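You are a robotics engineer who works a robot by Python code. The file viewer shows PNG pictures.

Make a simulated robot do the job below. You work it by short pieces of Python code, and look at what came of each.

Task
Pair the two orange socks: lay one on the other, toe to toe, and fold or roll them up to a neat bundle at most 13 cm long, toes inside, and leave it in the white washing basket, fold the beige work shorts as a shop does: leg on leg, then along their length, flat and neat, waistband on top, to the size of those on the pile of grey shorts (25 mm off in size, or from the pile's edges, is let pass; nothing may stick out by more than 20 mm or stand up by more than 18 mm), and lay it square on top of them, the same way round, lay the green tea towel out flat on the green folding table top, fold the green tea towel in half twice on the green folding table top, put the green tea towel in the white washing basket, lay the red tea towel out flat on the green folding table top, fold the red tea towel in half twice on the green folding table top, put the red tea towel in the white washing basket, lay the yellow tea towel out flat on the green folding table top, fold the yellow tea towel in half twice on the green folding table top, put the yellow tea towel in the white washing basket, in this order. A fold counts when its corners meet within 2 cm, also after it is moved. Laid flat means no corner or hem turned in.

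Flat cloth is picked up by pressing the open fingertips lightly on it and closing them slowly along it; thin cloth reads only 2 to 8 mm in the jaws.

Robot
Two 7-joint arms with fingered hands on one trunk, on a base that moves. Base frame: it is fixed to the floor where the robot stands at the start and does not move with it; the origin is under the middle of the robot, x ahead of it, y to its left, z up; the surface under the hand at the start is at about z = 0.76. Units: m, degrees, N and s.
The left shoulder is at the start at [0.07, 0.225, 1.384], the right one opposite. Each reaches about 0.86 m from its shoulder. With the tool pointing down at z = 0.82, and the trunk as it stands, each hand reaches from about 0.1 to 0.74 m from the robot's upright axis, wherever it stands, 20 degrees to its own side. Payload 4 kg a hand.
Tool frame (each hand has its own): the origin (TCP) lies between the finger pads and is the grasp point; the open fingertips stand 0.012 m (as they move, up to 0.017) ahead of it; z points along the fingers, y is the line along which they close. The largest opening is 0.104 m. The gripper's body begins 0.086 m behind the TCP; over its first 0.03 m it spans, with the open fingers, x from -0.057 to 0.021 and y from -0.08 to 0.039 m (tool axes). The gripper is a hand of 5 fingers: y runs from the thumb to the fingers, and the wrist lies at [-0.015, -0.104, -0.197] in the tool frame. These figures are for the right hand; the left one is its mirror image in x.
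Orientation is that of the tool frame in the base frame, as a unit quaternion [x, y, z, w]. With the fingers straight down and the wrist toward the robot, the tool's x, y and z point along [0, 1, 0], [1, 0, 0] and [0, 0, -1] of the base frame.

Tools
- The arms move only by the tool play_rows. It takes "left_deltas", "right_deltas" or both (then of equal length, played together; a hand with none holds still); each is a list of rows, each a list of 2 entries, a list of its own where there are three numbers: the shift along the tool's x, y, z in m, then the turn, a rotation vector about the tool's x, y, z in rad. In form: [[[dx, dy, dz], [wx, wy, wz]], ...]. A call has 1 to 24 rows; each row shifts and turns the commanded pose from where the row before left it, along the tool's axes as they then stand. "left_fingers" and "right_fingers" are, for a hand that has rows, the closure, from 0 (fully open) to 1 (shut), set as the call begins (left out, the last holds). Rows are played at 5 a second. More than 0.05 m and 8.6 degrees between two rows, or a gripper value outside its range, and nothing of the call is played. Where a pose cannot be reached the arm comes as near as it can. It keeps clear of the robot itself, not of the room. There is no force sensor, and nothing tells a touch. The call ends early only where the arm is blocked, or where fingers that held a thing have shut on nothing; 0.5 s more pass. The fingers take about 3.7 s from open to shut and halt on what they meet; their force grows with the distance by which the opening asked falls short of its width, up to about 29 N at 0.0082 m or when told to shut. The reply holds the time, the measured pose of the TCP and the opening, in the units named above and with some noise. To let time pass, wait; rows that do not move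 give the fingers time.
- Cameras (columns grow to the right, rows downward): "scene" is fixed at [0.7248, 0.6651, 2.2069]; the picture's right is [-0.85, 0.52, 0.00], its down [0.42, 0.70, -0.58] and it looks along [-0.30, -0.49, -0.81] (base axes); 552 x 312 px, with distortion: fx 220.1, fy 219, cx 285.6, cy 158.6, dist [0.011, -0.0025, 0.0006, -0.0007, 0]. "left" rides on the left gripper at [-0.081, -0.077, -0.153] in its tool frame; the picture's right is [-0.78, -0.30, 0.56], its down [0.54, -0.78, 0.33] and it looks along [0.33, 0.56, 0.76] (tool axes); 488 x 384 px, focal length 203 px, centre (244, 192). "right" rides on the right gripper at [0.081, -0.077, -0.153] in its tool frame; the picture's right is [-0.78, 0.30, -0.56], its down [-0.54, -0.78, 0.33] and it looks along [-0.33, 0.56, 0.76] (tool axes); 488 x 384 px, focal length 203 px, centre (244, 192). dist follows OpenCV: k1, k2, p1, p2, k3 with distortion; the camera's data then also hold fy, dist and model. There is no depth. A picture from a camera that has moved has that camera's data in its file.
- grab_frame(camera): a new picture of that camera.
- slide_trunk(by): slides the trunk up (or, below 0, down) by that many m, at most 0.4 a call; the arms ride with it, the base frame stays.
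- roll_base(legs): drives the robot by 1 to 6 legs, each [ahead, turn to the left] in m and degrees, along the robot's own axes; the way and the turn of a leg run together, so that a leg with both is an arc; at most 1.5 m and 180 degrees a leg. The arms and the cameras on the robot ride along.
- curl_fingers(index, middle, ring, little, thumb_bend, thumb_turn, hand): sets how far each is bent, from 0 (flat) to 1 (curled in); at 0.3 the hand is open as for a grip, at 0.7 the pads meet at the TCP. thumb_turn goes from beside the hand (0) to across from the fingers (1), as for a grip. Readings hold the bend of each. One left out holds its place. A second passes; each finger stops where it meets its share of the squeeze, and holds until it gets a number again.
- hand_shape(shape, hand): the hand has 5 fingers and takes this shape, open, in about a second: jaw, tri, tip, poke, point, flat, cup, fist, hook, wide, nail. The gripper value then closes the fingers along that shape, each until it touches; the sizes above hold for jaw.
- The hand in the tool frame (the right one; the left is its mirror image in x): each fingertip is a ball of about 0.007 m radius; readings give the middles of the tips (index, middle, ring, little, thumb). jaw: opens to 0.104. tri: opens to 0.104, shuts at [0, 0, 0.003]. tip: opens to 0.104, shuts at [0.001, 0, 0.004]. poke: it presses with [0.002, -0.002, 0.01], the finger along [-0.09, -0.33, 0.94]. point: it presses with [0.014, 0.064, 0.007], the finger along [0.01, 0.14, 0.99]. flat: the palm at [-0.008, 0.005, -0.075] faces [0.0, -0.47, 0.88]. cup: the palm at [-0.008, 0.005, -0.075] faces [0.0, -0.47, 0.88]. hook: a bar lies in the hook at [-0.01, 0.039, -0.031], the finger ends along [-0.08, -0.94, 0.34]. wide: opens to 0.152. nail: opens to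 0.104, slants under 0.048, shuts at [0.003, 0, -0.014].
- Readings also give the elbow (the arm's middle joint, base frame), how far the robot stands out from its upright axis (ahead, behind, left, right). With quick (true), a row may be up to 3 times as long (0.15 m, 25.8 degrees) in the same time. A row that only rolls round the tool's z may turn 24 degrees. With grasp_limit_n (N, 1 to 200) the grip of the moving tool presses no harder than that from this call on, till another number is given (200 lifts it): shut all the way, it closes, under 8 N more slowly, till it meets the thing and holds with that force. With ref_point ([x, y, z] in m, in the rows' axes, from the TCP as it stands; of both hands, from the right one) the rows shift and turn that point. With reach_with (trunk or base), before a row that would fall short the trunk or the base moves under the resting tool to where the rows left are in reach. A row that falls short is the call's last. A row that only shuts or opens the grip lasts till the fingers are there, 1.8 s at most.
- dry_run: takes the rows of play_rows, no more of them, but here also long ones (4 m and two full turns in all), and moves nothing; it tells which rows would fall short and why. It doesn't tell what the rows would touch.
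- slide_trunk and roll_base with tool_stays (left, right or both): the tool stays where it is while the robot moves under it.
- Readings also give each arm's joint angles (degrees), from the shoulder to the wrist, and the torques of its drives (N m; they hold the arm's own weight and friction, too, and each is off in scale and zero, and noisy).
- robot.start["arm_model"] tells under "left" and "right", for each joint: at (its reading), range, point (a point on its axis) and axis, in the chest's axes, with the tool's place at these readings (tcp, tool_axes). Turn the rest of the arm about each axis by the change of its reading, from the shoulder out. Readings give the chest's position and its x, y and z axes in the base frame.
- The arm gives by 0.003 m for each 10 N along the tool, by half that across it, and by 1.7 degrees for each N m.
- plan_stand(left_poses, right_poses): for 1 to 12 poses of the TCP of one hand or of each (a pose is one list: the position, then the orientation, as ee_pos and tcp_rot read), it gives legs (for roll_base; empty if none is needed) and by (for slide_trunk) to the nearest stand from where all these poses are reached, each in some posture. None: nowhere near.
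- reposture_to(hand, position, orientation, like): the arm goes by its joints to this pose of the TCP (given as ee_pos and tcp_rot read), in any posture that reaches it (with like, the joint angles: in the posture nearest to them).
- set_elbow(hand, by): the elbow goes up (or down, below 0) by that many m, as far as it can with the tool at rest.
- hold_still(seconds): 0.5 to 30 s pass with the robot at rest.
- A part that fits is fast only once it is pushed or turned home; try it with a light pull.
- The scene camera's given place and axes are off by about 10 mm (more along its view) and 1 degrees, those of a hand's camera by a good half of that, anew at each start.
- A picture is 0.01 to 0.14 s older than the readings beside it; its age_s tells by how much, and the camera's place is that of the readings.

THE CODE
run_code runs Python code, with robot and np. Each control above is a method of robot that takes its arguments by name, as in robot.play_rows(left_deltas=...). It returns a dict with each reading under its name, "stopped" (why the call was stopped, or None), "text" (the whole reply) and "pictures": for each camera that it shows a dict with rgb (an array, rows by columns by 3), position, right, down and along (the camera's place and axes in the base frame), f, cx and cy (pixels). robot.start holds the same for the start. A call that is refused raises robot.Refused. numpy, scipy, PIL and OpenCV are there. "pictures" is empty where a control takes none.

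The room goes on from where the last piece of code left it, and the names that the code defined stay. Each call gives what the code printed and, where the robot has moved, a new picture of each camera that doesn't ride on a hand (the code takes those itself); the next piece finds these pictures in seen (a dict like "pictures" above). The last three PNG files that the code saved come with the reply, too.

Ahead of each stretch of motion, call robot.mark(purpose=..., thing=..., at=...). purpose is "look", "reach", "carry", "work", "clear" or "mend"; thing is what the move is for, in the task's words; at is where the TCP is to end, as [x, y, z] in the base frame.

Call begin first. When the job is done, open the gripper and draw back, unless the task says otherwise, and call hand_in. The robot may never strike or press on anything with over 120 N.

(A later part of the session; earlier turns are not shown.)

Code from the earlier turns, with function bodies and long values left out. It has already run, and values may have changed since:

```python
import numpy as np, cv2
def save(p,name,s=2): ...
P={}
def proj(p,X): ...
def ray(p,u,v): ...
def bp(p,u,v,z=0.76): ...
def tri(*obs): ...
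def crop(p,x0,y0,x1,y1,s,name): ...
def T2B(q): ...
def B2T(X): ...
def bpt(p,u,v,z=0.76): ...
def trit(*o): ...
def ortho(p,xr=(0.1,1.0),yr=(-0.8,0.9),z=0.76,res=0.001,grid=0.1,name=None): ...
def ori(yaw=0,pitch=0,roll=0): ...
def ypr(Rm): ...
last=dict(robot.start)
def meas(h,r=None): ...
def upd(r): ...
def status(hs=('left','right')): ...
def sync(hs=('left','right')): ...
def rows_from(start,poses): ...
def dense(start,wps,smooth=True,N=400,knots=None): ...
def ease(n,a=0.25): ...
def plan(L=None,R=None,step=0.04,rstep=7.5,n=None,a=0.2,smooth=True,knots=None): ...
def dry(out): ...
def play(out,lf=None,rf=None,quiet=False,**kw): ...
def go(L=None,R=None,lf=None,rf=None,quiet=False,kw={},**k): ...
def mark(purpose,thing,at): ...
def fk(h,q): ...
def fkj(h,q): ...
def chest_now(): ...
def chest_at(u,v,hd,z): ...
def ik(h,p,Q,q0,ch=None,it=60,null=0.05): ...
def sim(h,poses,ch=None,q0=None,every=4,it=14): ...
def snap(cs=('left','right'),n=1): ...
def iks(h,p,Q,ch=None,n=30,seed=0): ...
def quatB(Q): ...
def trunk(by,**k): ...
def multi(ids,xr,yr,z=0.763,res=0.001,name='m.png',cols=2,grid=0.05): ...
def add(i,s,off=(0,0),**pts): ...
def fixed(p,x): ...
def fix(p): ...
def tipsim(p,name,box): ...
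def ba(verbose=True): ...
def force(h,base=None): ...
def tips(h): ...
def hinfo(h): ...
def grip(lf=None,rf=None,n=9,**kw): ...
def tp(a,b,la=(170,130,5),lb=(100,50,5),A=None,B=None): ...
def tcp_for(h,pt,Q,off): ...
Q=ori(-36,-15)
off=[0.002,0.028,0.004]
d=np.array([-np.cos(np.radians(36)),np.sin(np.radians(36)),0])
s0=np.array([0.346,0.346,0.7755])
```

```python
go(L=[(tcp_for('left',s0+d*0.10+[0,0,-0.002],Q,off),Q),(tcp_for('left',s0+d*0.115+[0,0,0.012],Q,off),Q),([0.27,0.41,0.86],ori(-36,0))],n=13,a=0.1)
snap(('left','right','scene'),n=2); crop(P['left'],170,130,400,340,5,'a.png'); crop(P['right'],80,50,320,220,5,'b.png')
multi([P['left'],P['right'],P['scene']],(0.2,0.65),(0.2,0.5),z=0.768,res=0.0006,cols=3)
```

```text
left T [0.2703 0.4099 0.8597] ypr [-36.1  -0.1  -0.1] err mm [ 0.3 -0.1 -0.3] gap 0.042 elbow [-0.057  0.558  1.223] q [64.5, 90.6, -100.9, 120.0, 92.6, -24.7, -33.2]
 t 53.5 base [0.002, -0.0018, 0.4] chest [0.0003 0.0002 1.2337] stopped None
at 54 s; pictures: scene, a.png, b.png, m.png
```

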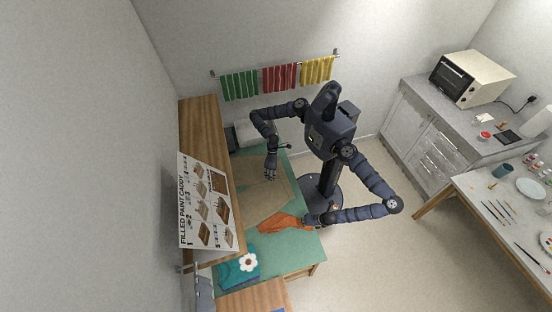

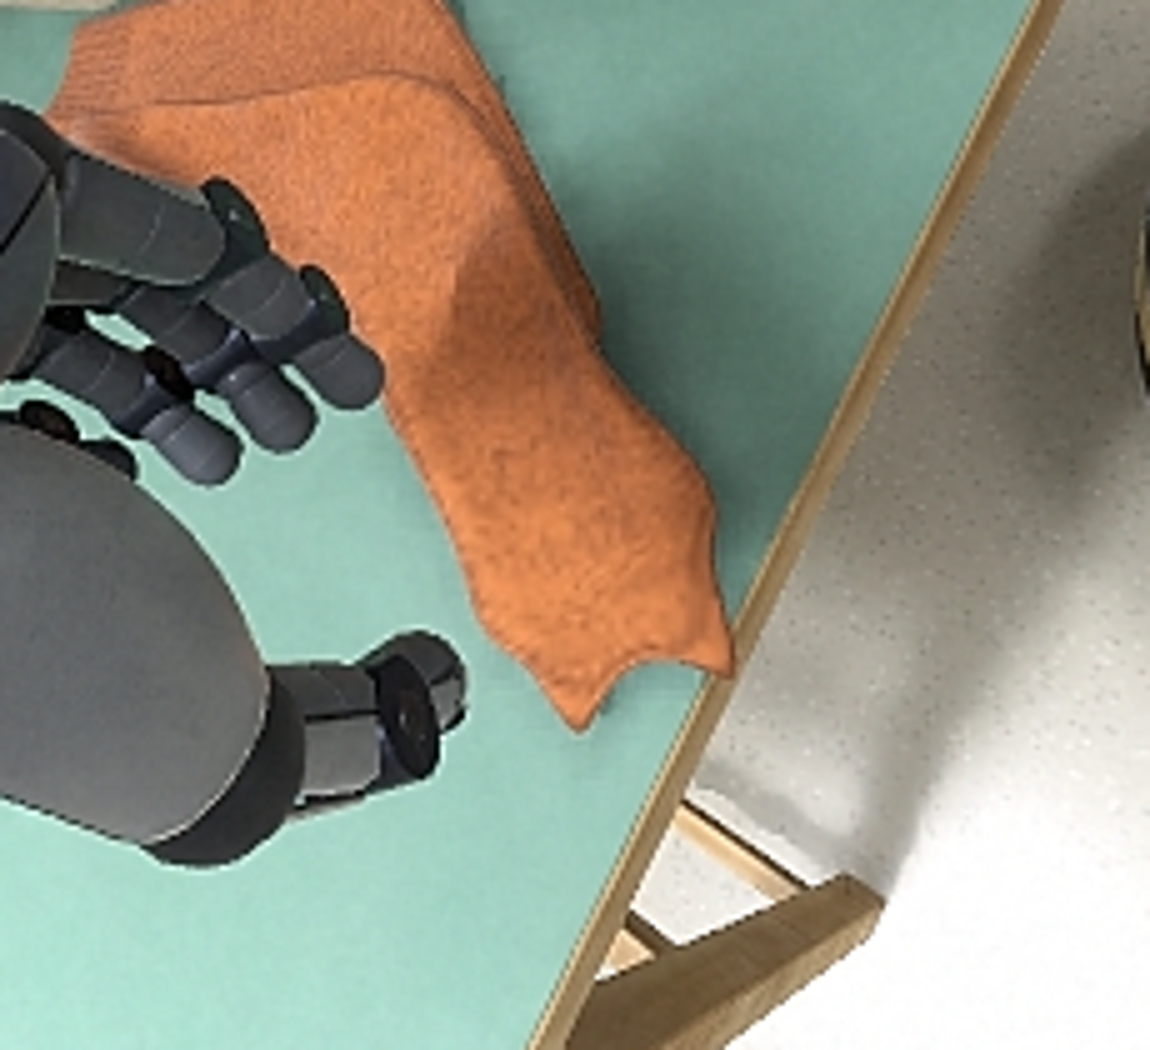

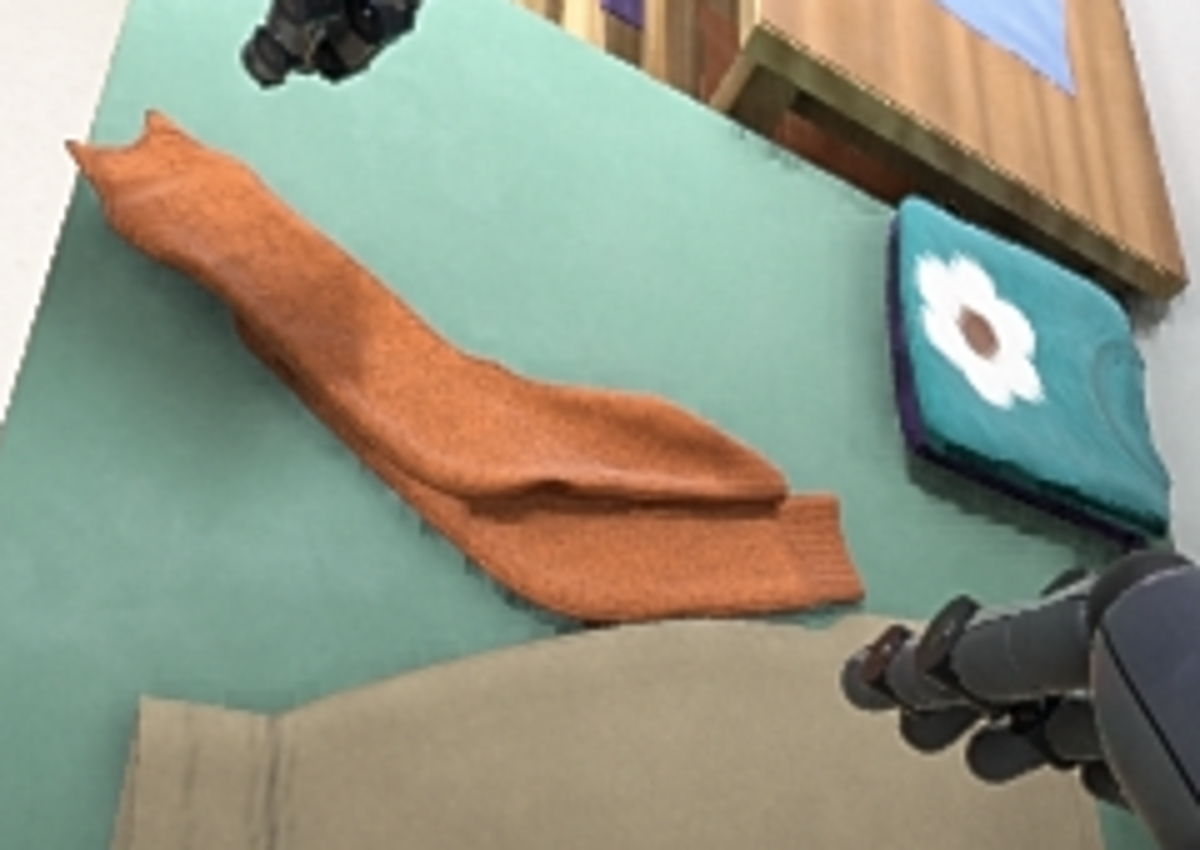

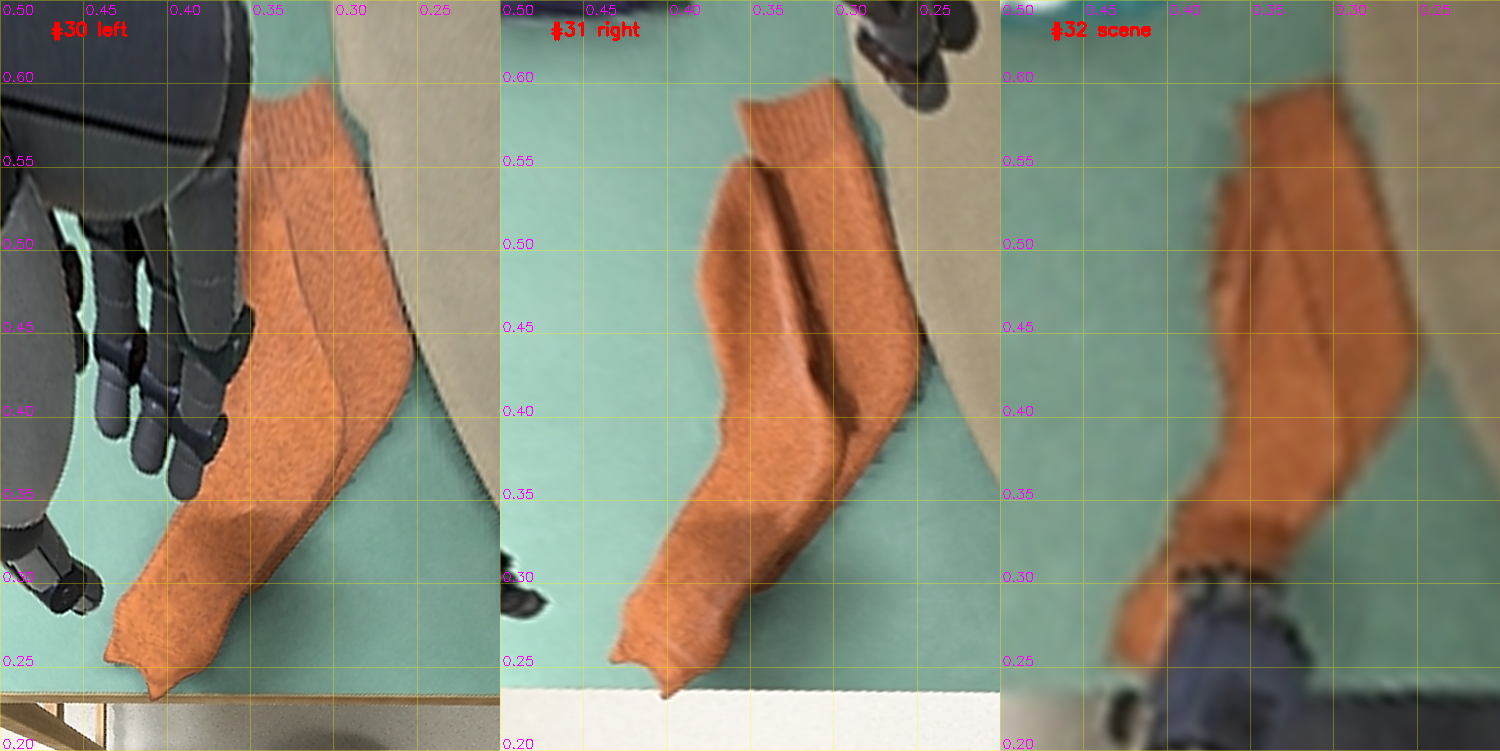

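```python
mark('reach','orange sock',[0.535,0.36,0.78])
o=plan(L=[([0.40,0.40,0.875],ori(-55)),([0.53,0.365,0.85],ori(-80))],step=0.035); r=dry(o)
play(o)
snap(('left','right'),n=2); crop(P['left'],200,130,430,340,5,'a.png'); crop(P['right'],170,90,290,190,10,'b.png')
multi([P['left'],P['right']],(0.4,0.65),(0.2,0.45),z=0.77,res=0.0004,cols=2)
```

```text
every row is in reach
left fingertips at the last pose, as now bent (base frame): [[0.596, 0.195, 0.846], [0.613, 0.194, 0.846], [0.628, 0.192, 0.85], [0.644, 0.19, 0.862], [0.606, 0.252, 0.847]]
left T [0.53   0.3653 0.8504] ypr [-80.1   0.   -0.1] err mm [-0.   0.3  0.4] gap 0.042 elbow [0.231 0.466 1.143] q [71.4, 34.2, -89.6, 50.6, 123.4, -68.5, -90.7]
 t 56.0 base [0.002, -0.0018, 0.4] chest [-0.      0.0002  1.2337] stopped None
at 56 s; pictures: scene, a.png, b.png, m.png
```

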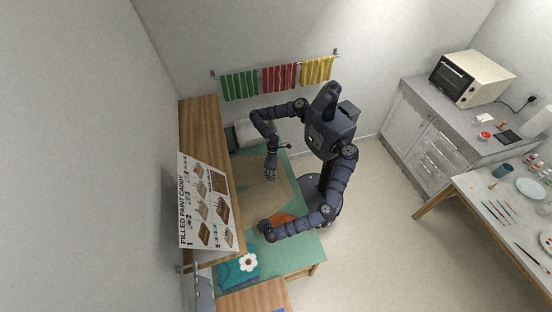

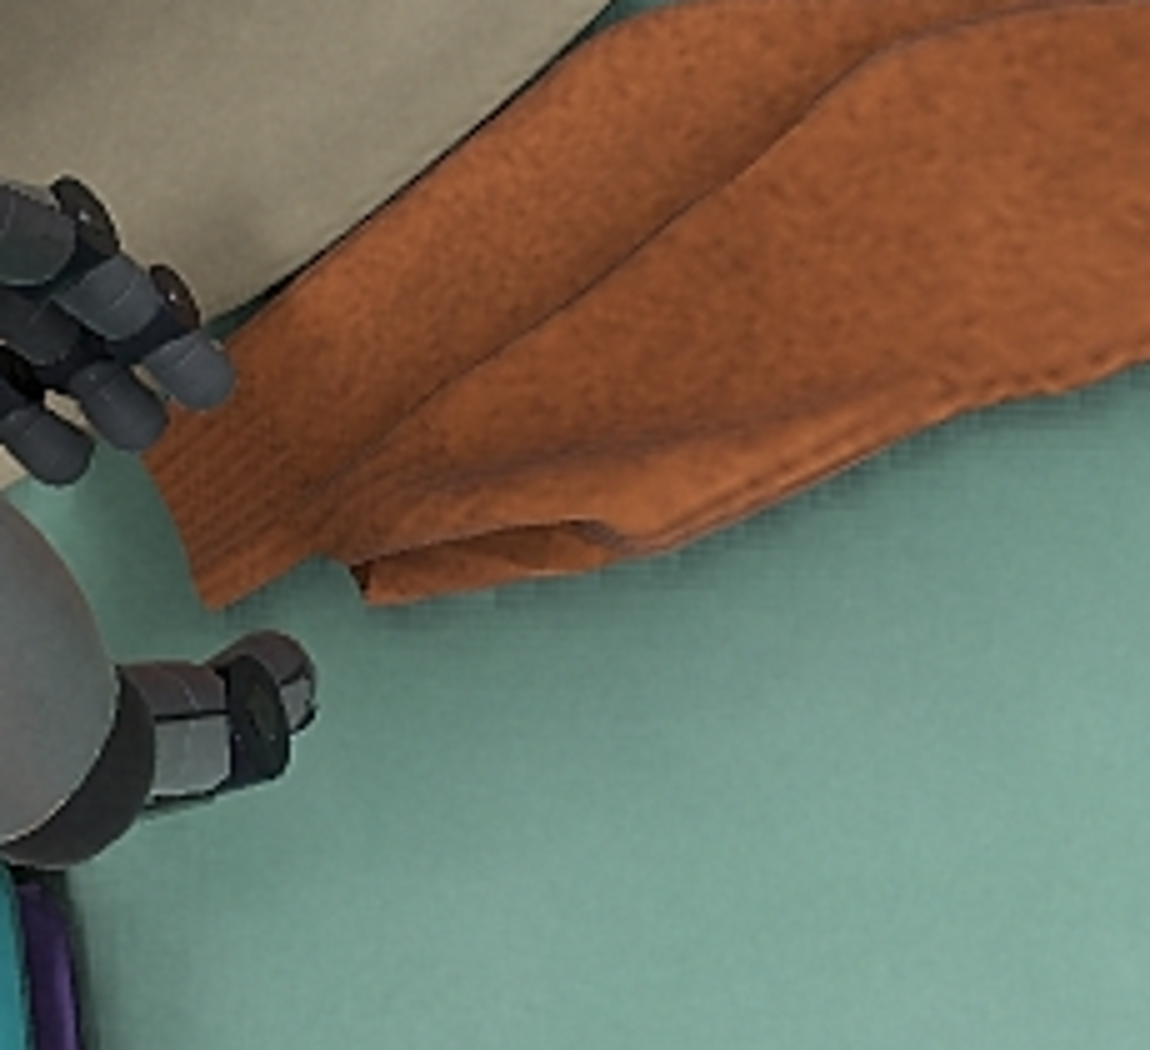

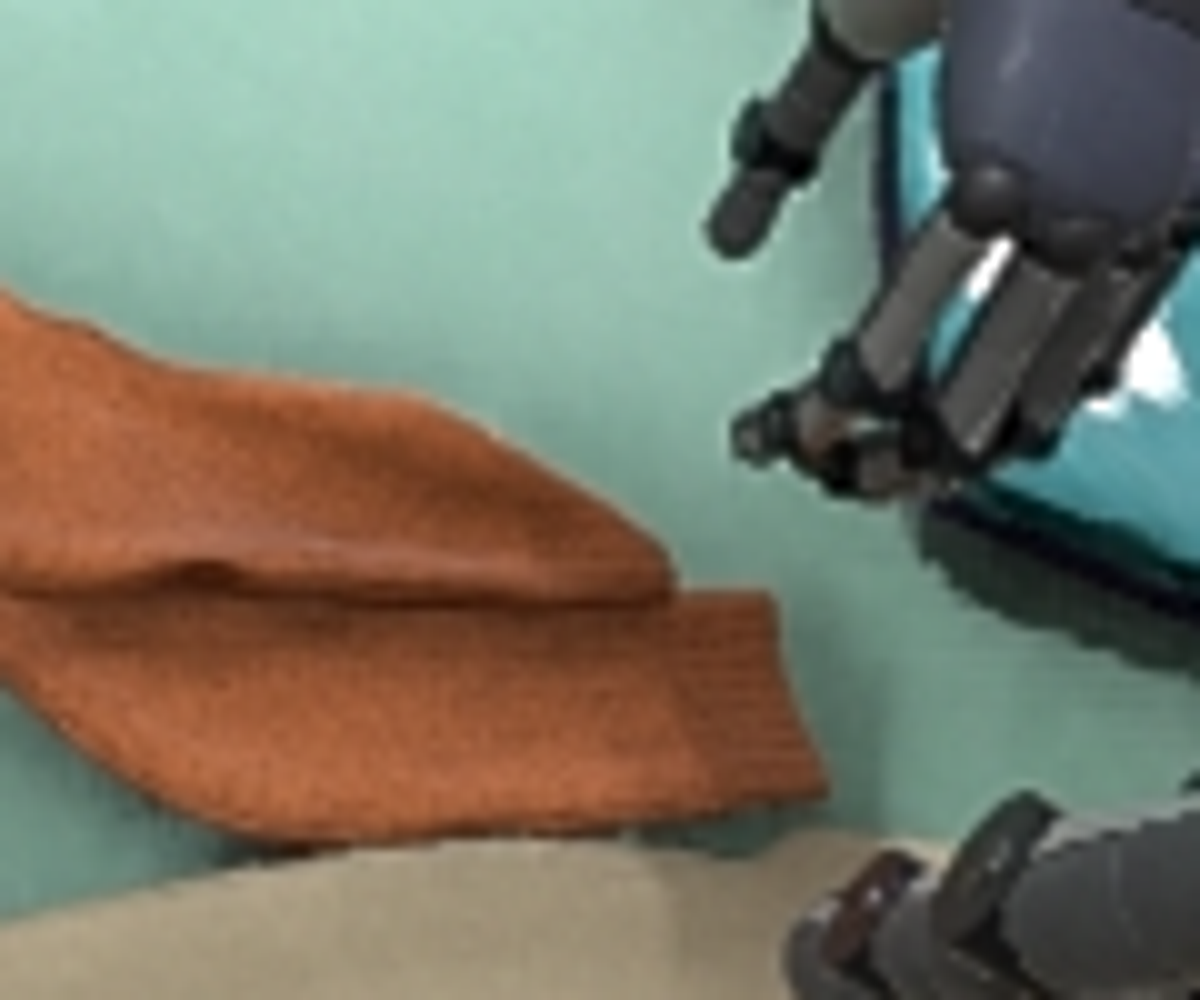

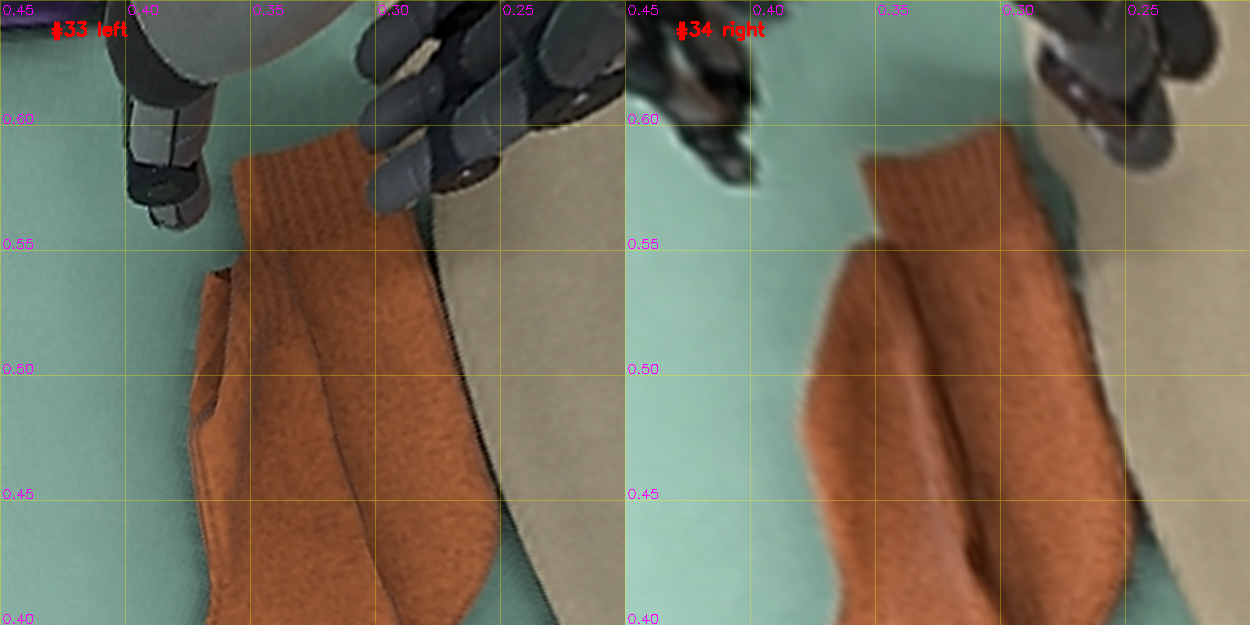

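```python
la=(200,130,5); lb=(170,90,10)
print(tp((585,520),(420,398),la,lb)); print(tp((335,558),(665,560),la,lb)); print(tp((210,608),(772,593),la,lb))
print(tp((890,45),(205,565),la,lb))
crop(P['left'],250,205,340,265,13,'a.png')
```

```text
(array([0.4789, 0.3687, 0.7825]), [0.0052, 0.0052])
(array([0.5483, 0.3542, 0.7708]), [0.0022, 0.0022])
(array([0.5856, 0.3563, 0.7697]), [0.0009, 0.0009])
(array([0.4083, 0.2988, 0.7938]), [0.0101, 0.0101])
at 56 s; pictures: a.png
```

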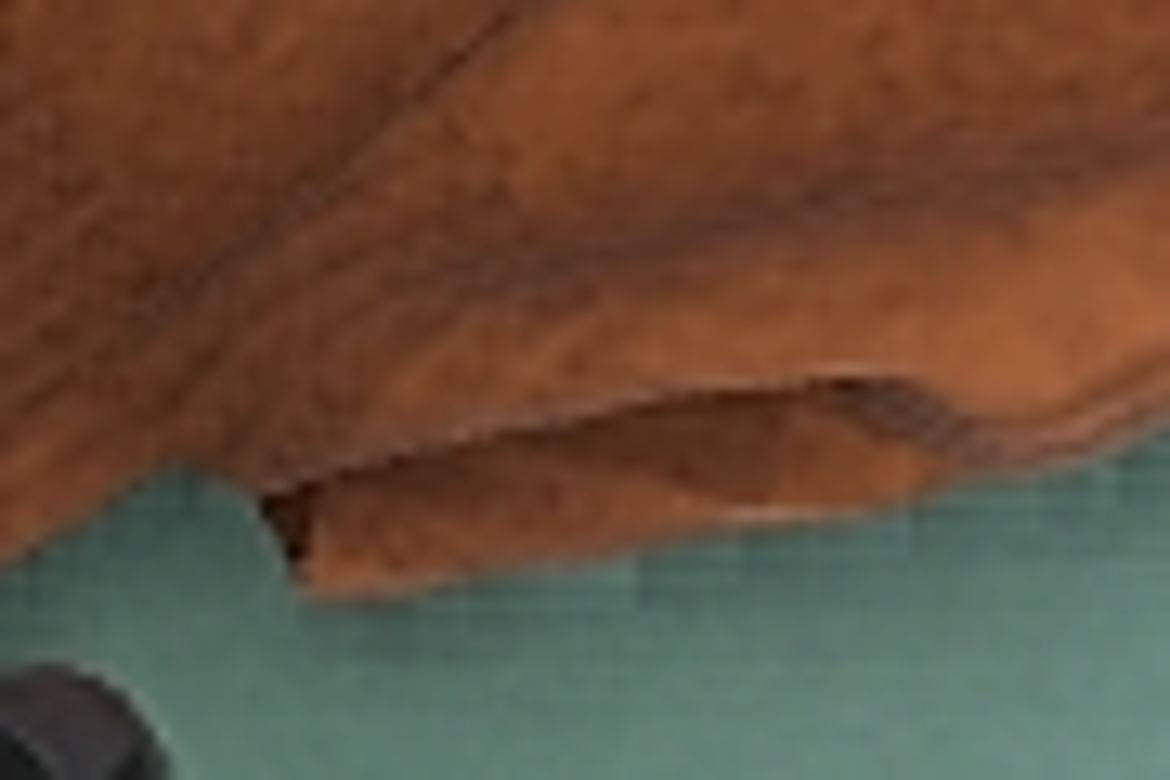

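```python
def two_pt(th,fi,z):
    th=np.array(th); fi=np.array(fi); d=fi-th
    return (np.r_[(th+fi)/2,z],ori(np.degrees(np.arctan2(d[1],d[0]))))
a0=two_pt([0.415,0.330],[0.532,0.347],0.777); a1=two_pt([0.464,0.291],[0.579,0.321],0.777)
mark('mend','orange sock',a1[0])
go(L=[(a0[0]+[0,0,0.03],a0[1]),a0],lf=0.0,n=17,quiet=True)
print(tips('left'))
snap(('left',)); crop(P['left'],150,130,380,340,4,'a.png')
go(L=[a1],n=8,quiet=True)
snap(('left','right'),n=2); crop(P['left'],150,130,380,340,4,'b.png')
multi([P['left'],P['right']],(0.2,0.65),(0.2,0.5),z=0.768,res=0.0006,cols=2)
```

```text
[[0.53   0.3407 0.7731]
 [0.5305 0.3585 0.7725]
 [0.5288 0.3732 0.7772]
 [0.5249 0.39   0.796 ]
 [0.4143 0.3294 0.7764]]
at 63 s; pictures: scene, a.png, b.png, m.png
```

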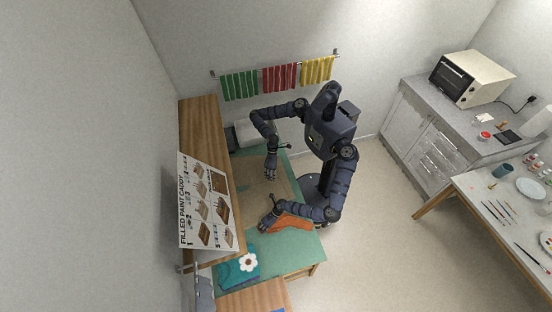

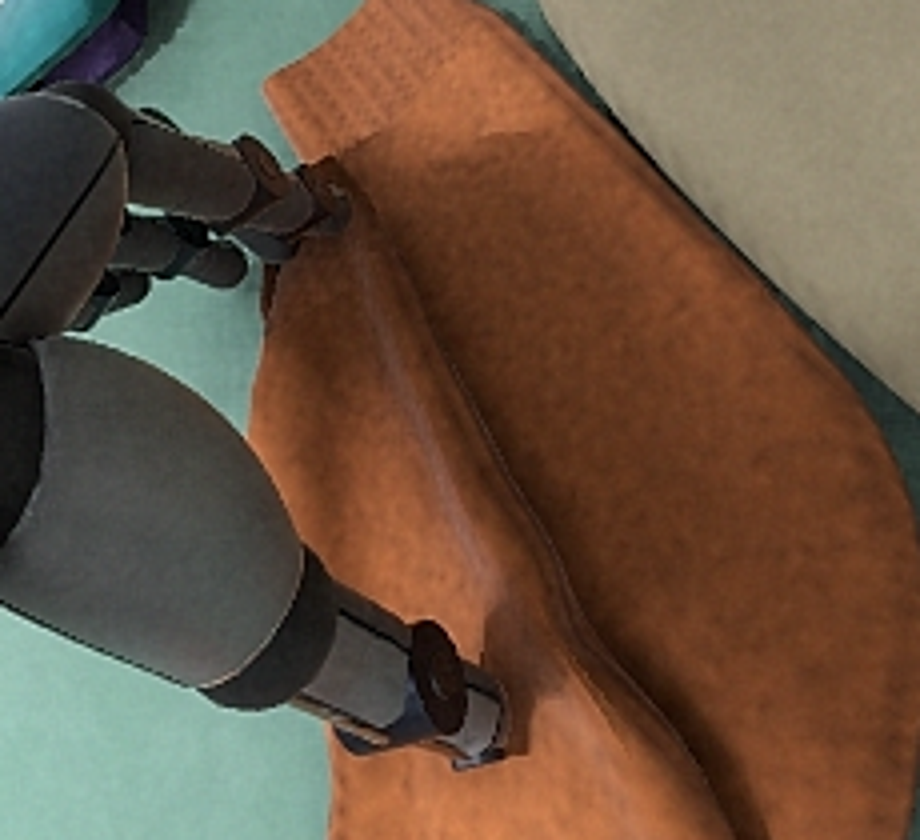

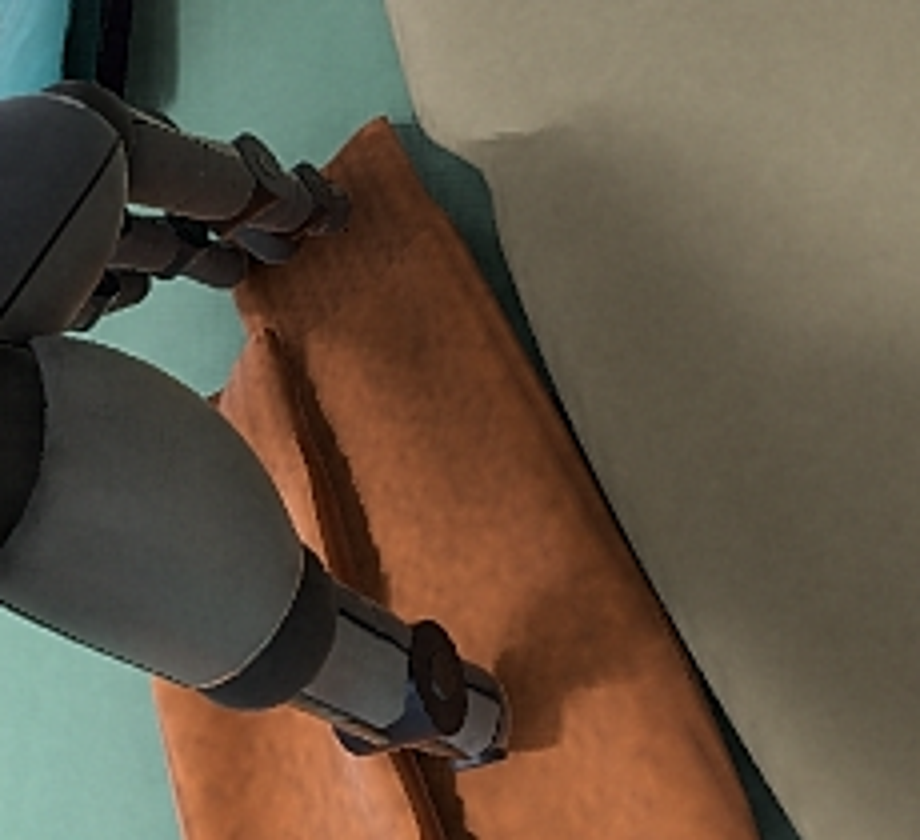

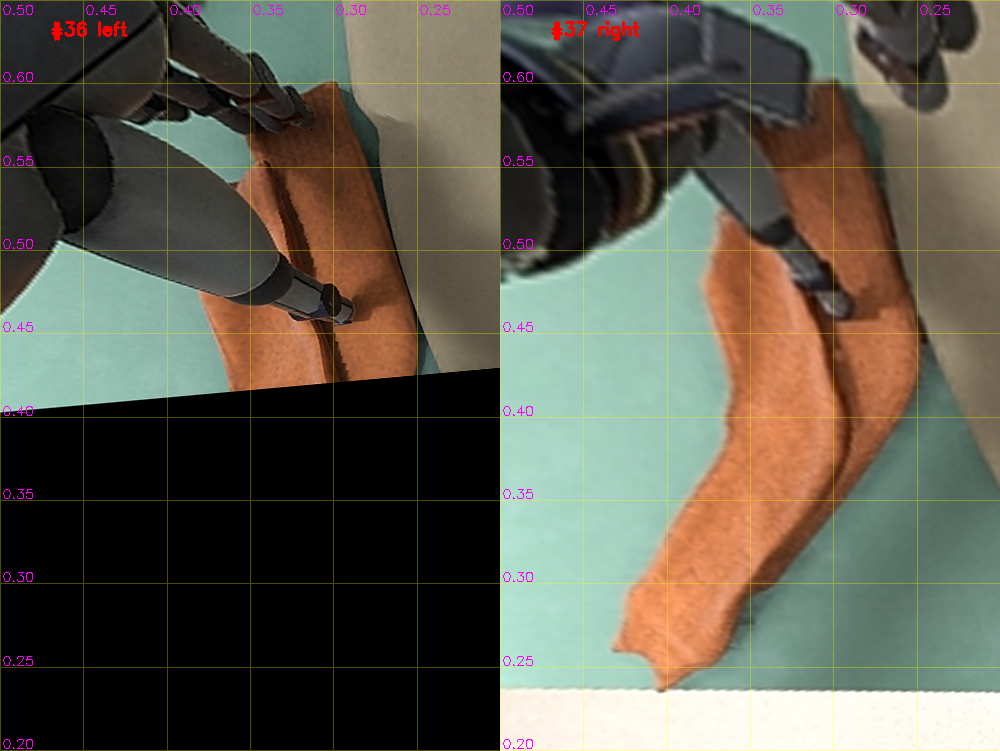

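```python
g=np.array([0.521,0.359])
mark('mend','orange sock',[*g,0.771])
go(L=[([0.522,0.312,0.80],ori(14)),([0.521,0.355,0.803],ori(12)),([*g,0.785],ori(12))],lf=0.6,n=12,quiet=True)
tau0=np.array(last['left_joint torques'])
snap(('left',)); crop(P['left'],150,130,380,340,4,'a.png')
go(L=[([*g,0.7705],None)],n=3,quiet=True); print(force('left',tau0)); 
grip(lf=1.0,n=9); hinfo('left')
go(L=[([0.515,0.355,0.80],None),([0.49,0.335,0.85],None)],n=8)
snap(('left','right'),n=2); crop(P['left'],170,150,400,384,4,'b.png'); crop(P['right'],80,30,320,220,5,'c.png')
```

```text
[-0.2313  0.3581 -2.2105]
left tips tool [[-0.0071, 0.0012, 0.0037], [0.0117, -0.0017, 0.0029], [0.0267, -0.0003, 0.0006], [0.0424, 0.0017, -0.0127], [0.0001, -0.0126, 0.0019]] bend [0.7, 0.72, 0.72, 0.72, 0.64, 1.0] 
   tip bottom z [0.7614 0.7622 0.7645 0.7778 0.7633] tau [15.25, 3.02, 5.86, 1.25, -0.34, 0.26, 0.02]
left T [0.4902 0.3351 0.8503] ypr [12.2 -0.1  0.1] err mm [0.2 0.1 0.3] gap 0.0 elbow [0.16  0.518 1.145] q [67.9, 49.3, -94.9, 103.8, 33.3, -56.3, 72.4]
 t 72.2 base [0.002, -0.0018, 0.4] chest [0.0001 0.     1.2333] stopped None
at 72 s; pictures: scene, a.png, b.png, c.png
```

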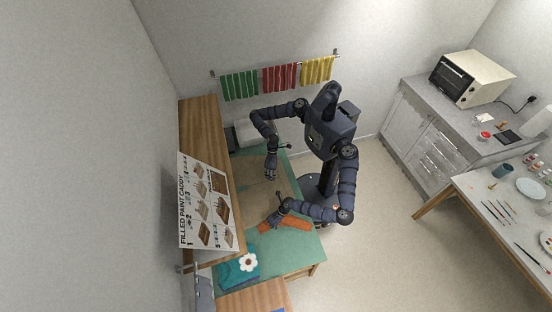

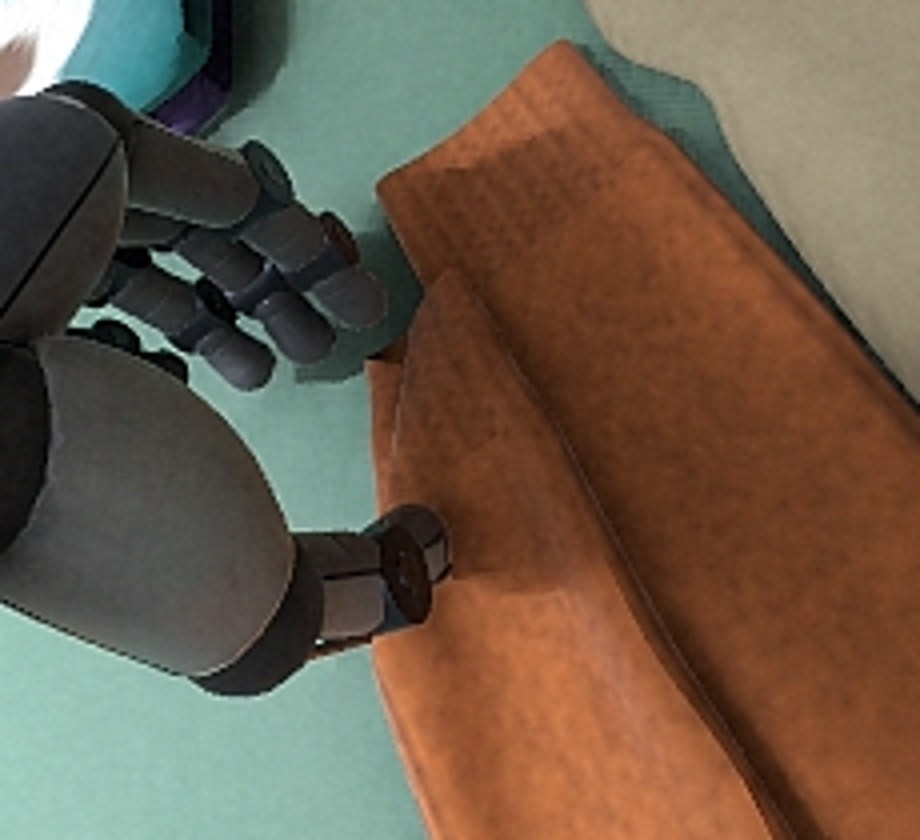

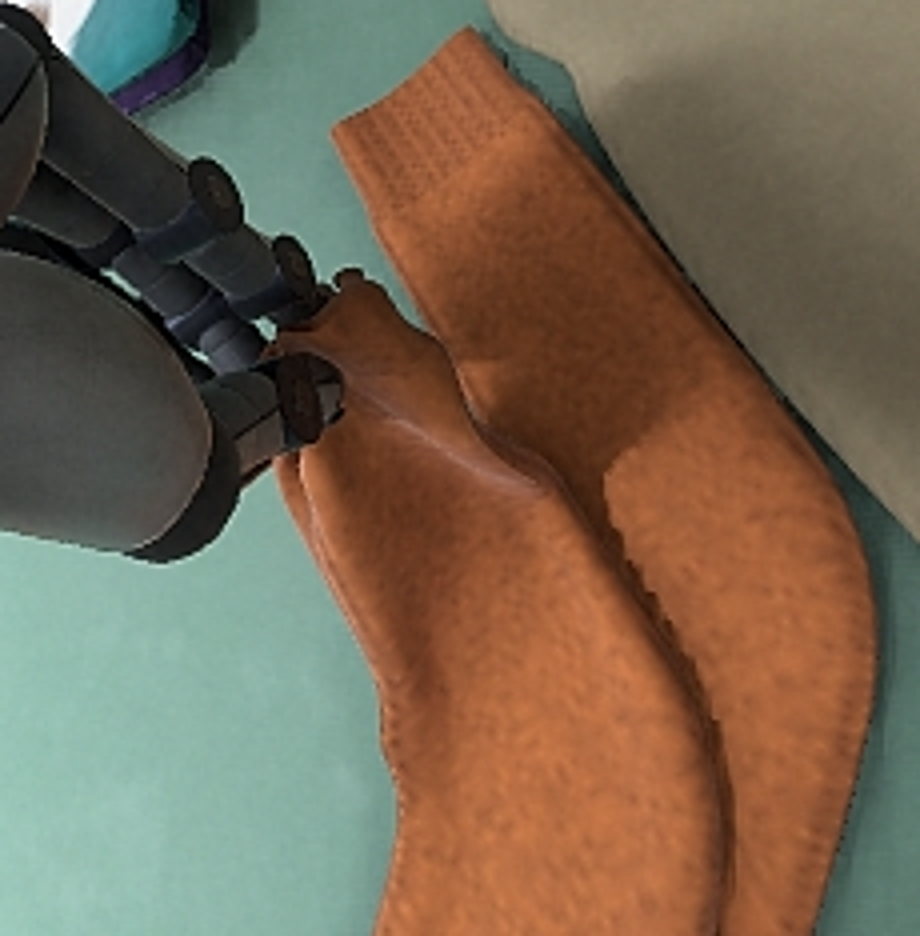

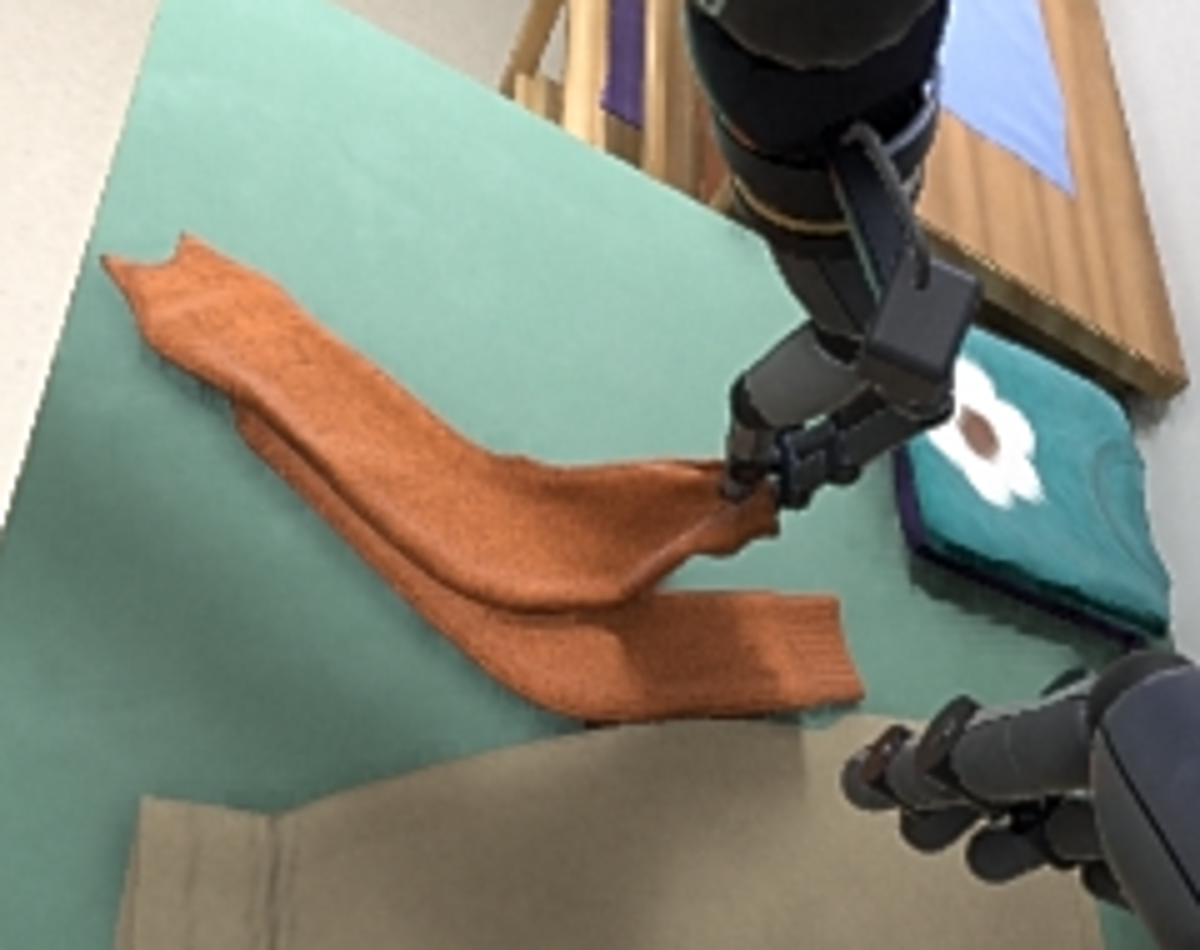

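```python
go(L=[([0.507,0.292,0.845],ori(8))],n=7)
snap(('left','right'),n=2); crop(P['right'],80,30,320,220,5,'c.png')
multi([P['left'],P['right']],(0.2,0.65),(0.2,0.5),z=0.768,res=0.0006,cols=2)
```

```text
left T [0.5079 0.2926 0.8453] ypr [ 8.1  0.3 -0.1] err mm [0.9 0.6 0.3] gap 0.0 elbow [0.188 0.498 1.137] q [68.0, 43.1, -95.6, 101.2, 32.5, -56.4, 72.1]
 t 74.0 base [0.002, -0.0018, 0.4] chest [0.0002 0.0001 1.2344] stopped None
at 74 s; pictures: scene, c.png, m.png
```

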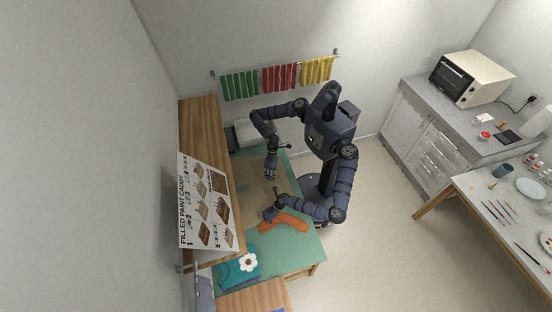

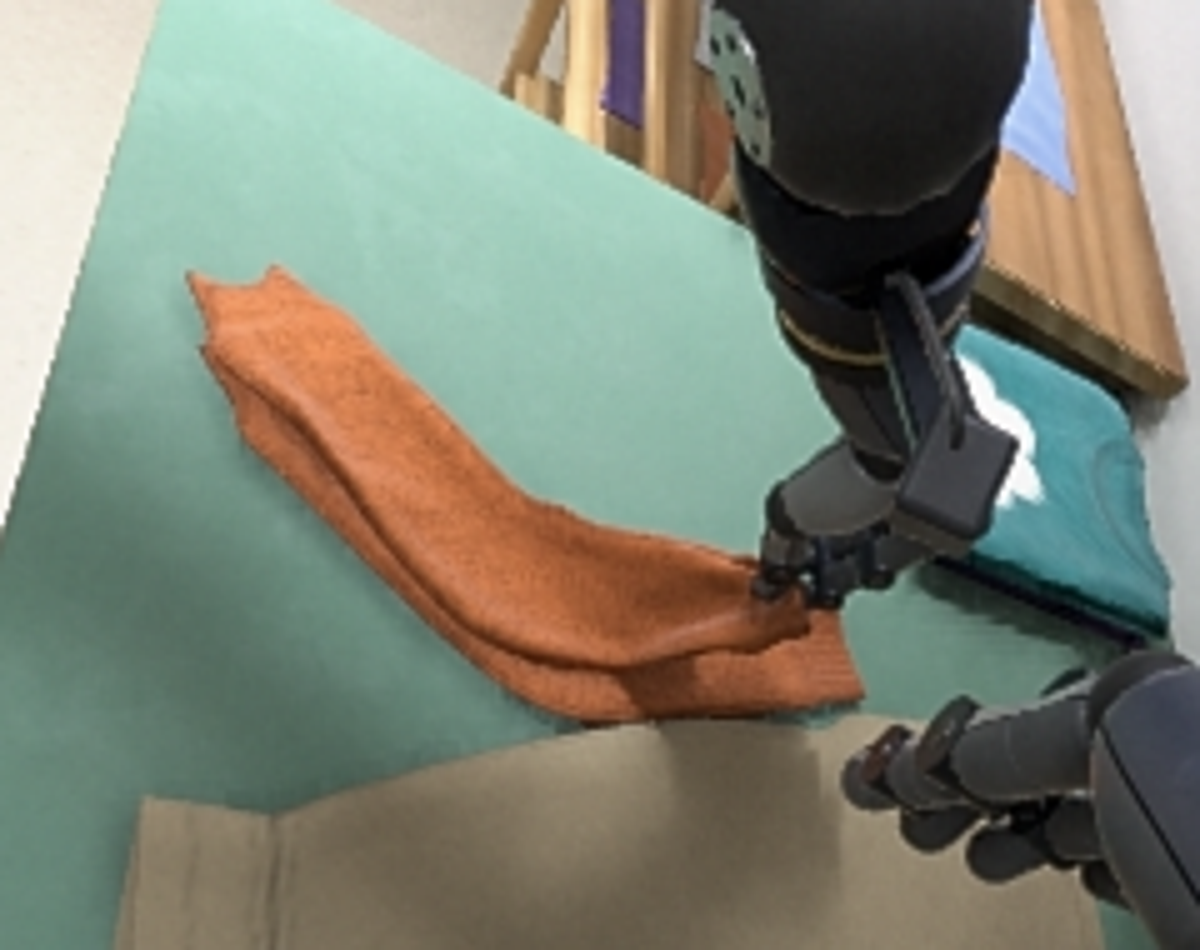

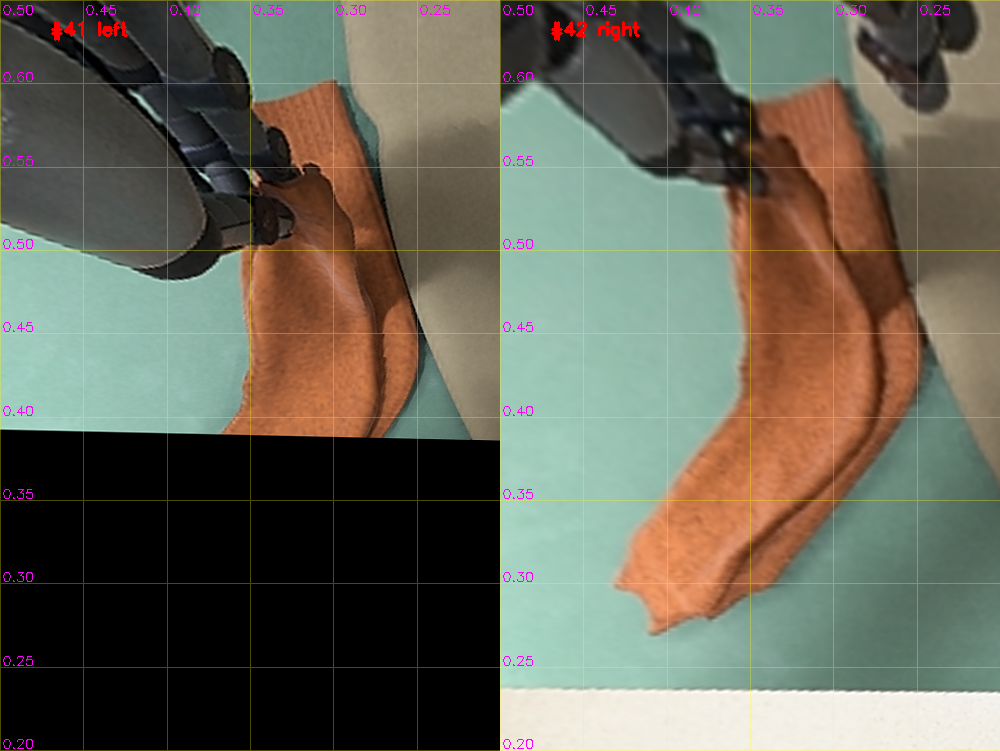

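```python
go(L=[([0.512,0.270,0.838],ori(6)),([0.538,0.292,0.808],ori(10)),([0.558,0.322,0.787],ori(14))],n=14,a=0.15)
snap(('left','right'),n=2); crop(P['right'],80,30,320,220,5,'c.png'); crop(P['left'],170,150,400,384,4,'b.png')
multi([P['left'],P['right']],(0.2,0.65),(0.2,0.5),z=0.769,res=0.0006,cols=2)
```

```text
left T [0.5583 0.322  0.7877] ypr [13.7  0.1  0.2] err mm [ 0.3 -0.   0.7] gap 0.0 elbow [0.214 0.465 1.11 ] q [64.0, 35.0, -95.2, 81.2, 32.5, -48.9, 71.4]
 t 77.0 base [0.002, -0.0018, 0.4] chest [0.0003 0.0001 1.2348] stopped None
at 77 s; pictures: scene, c.png, b.png, m.png
```

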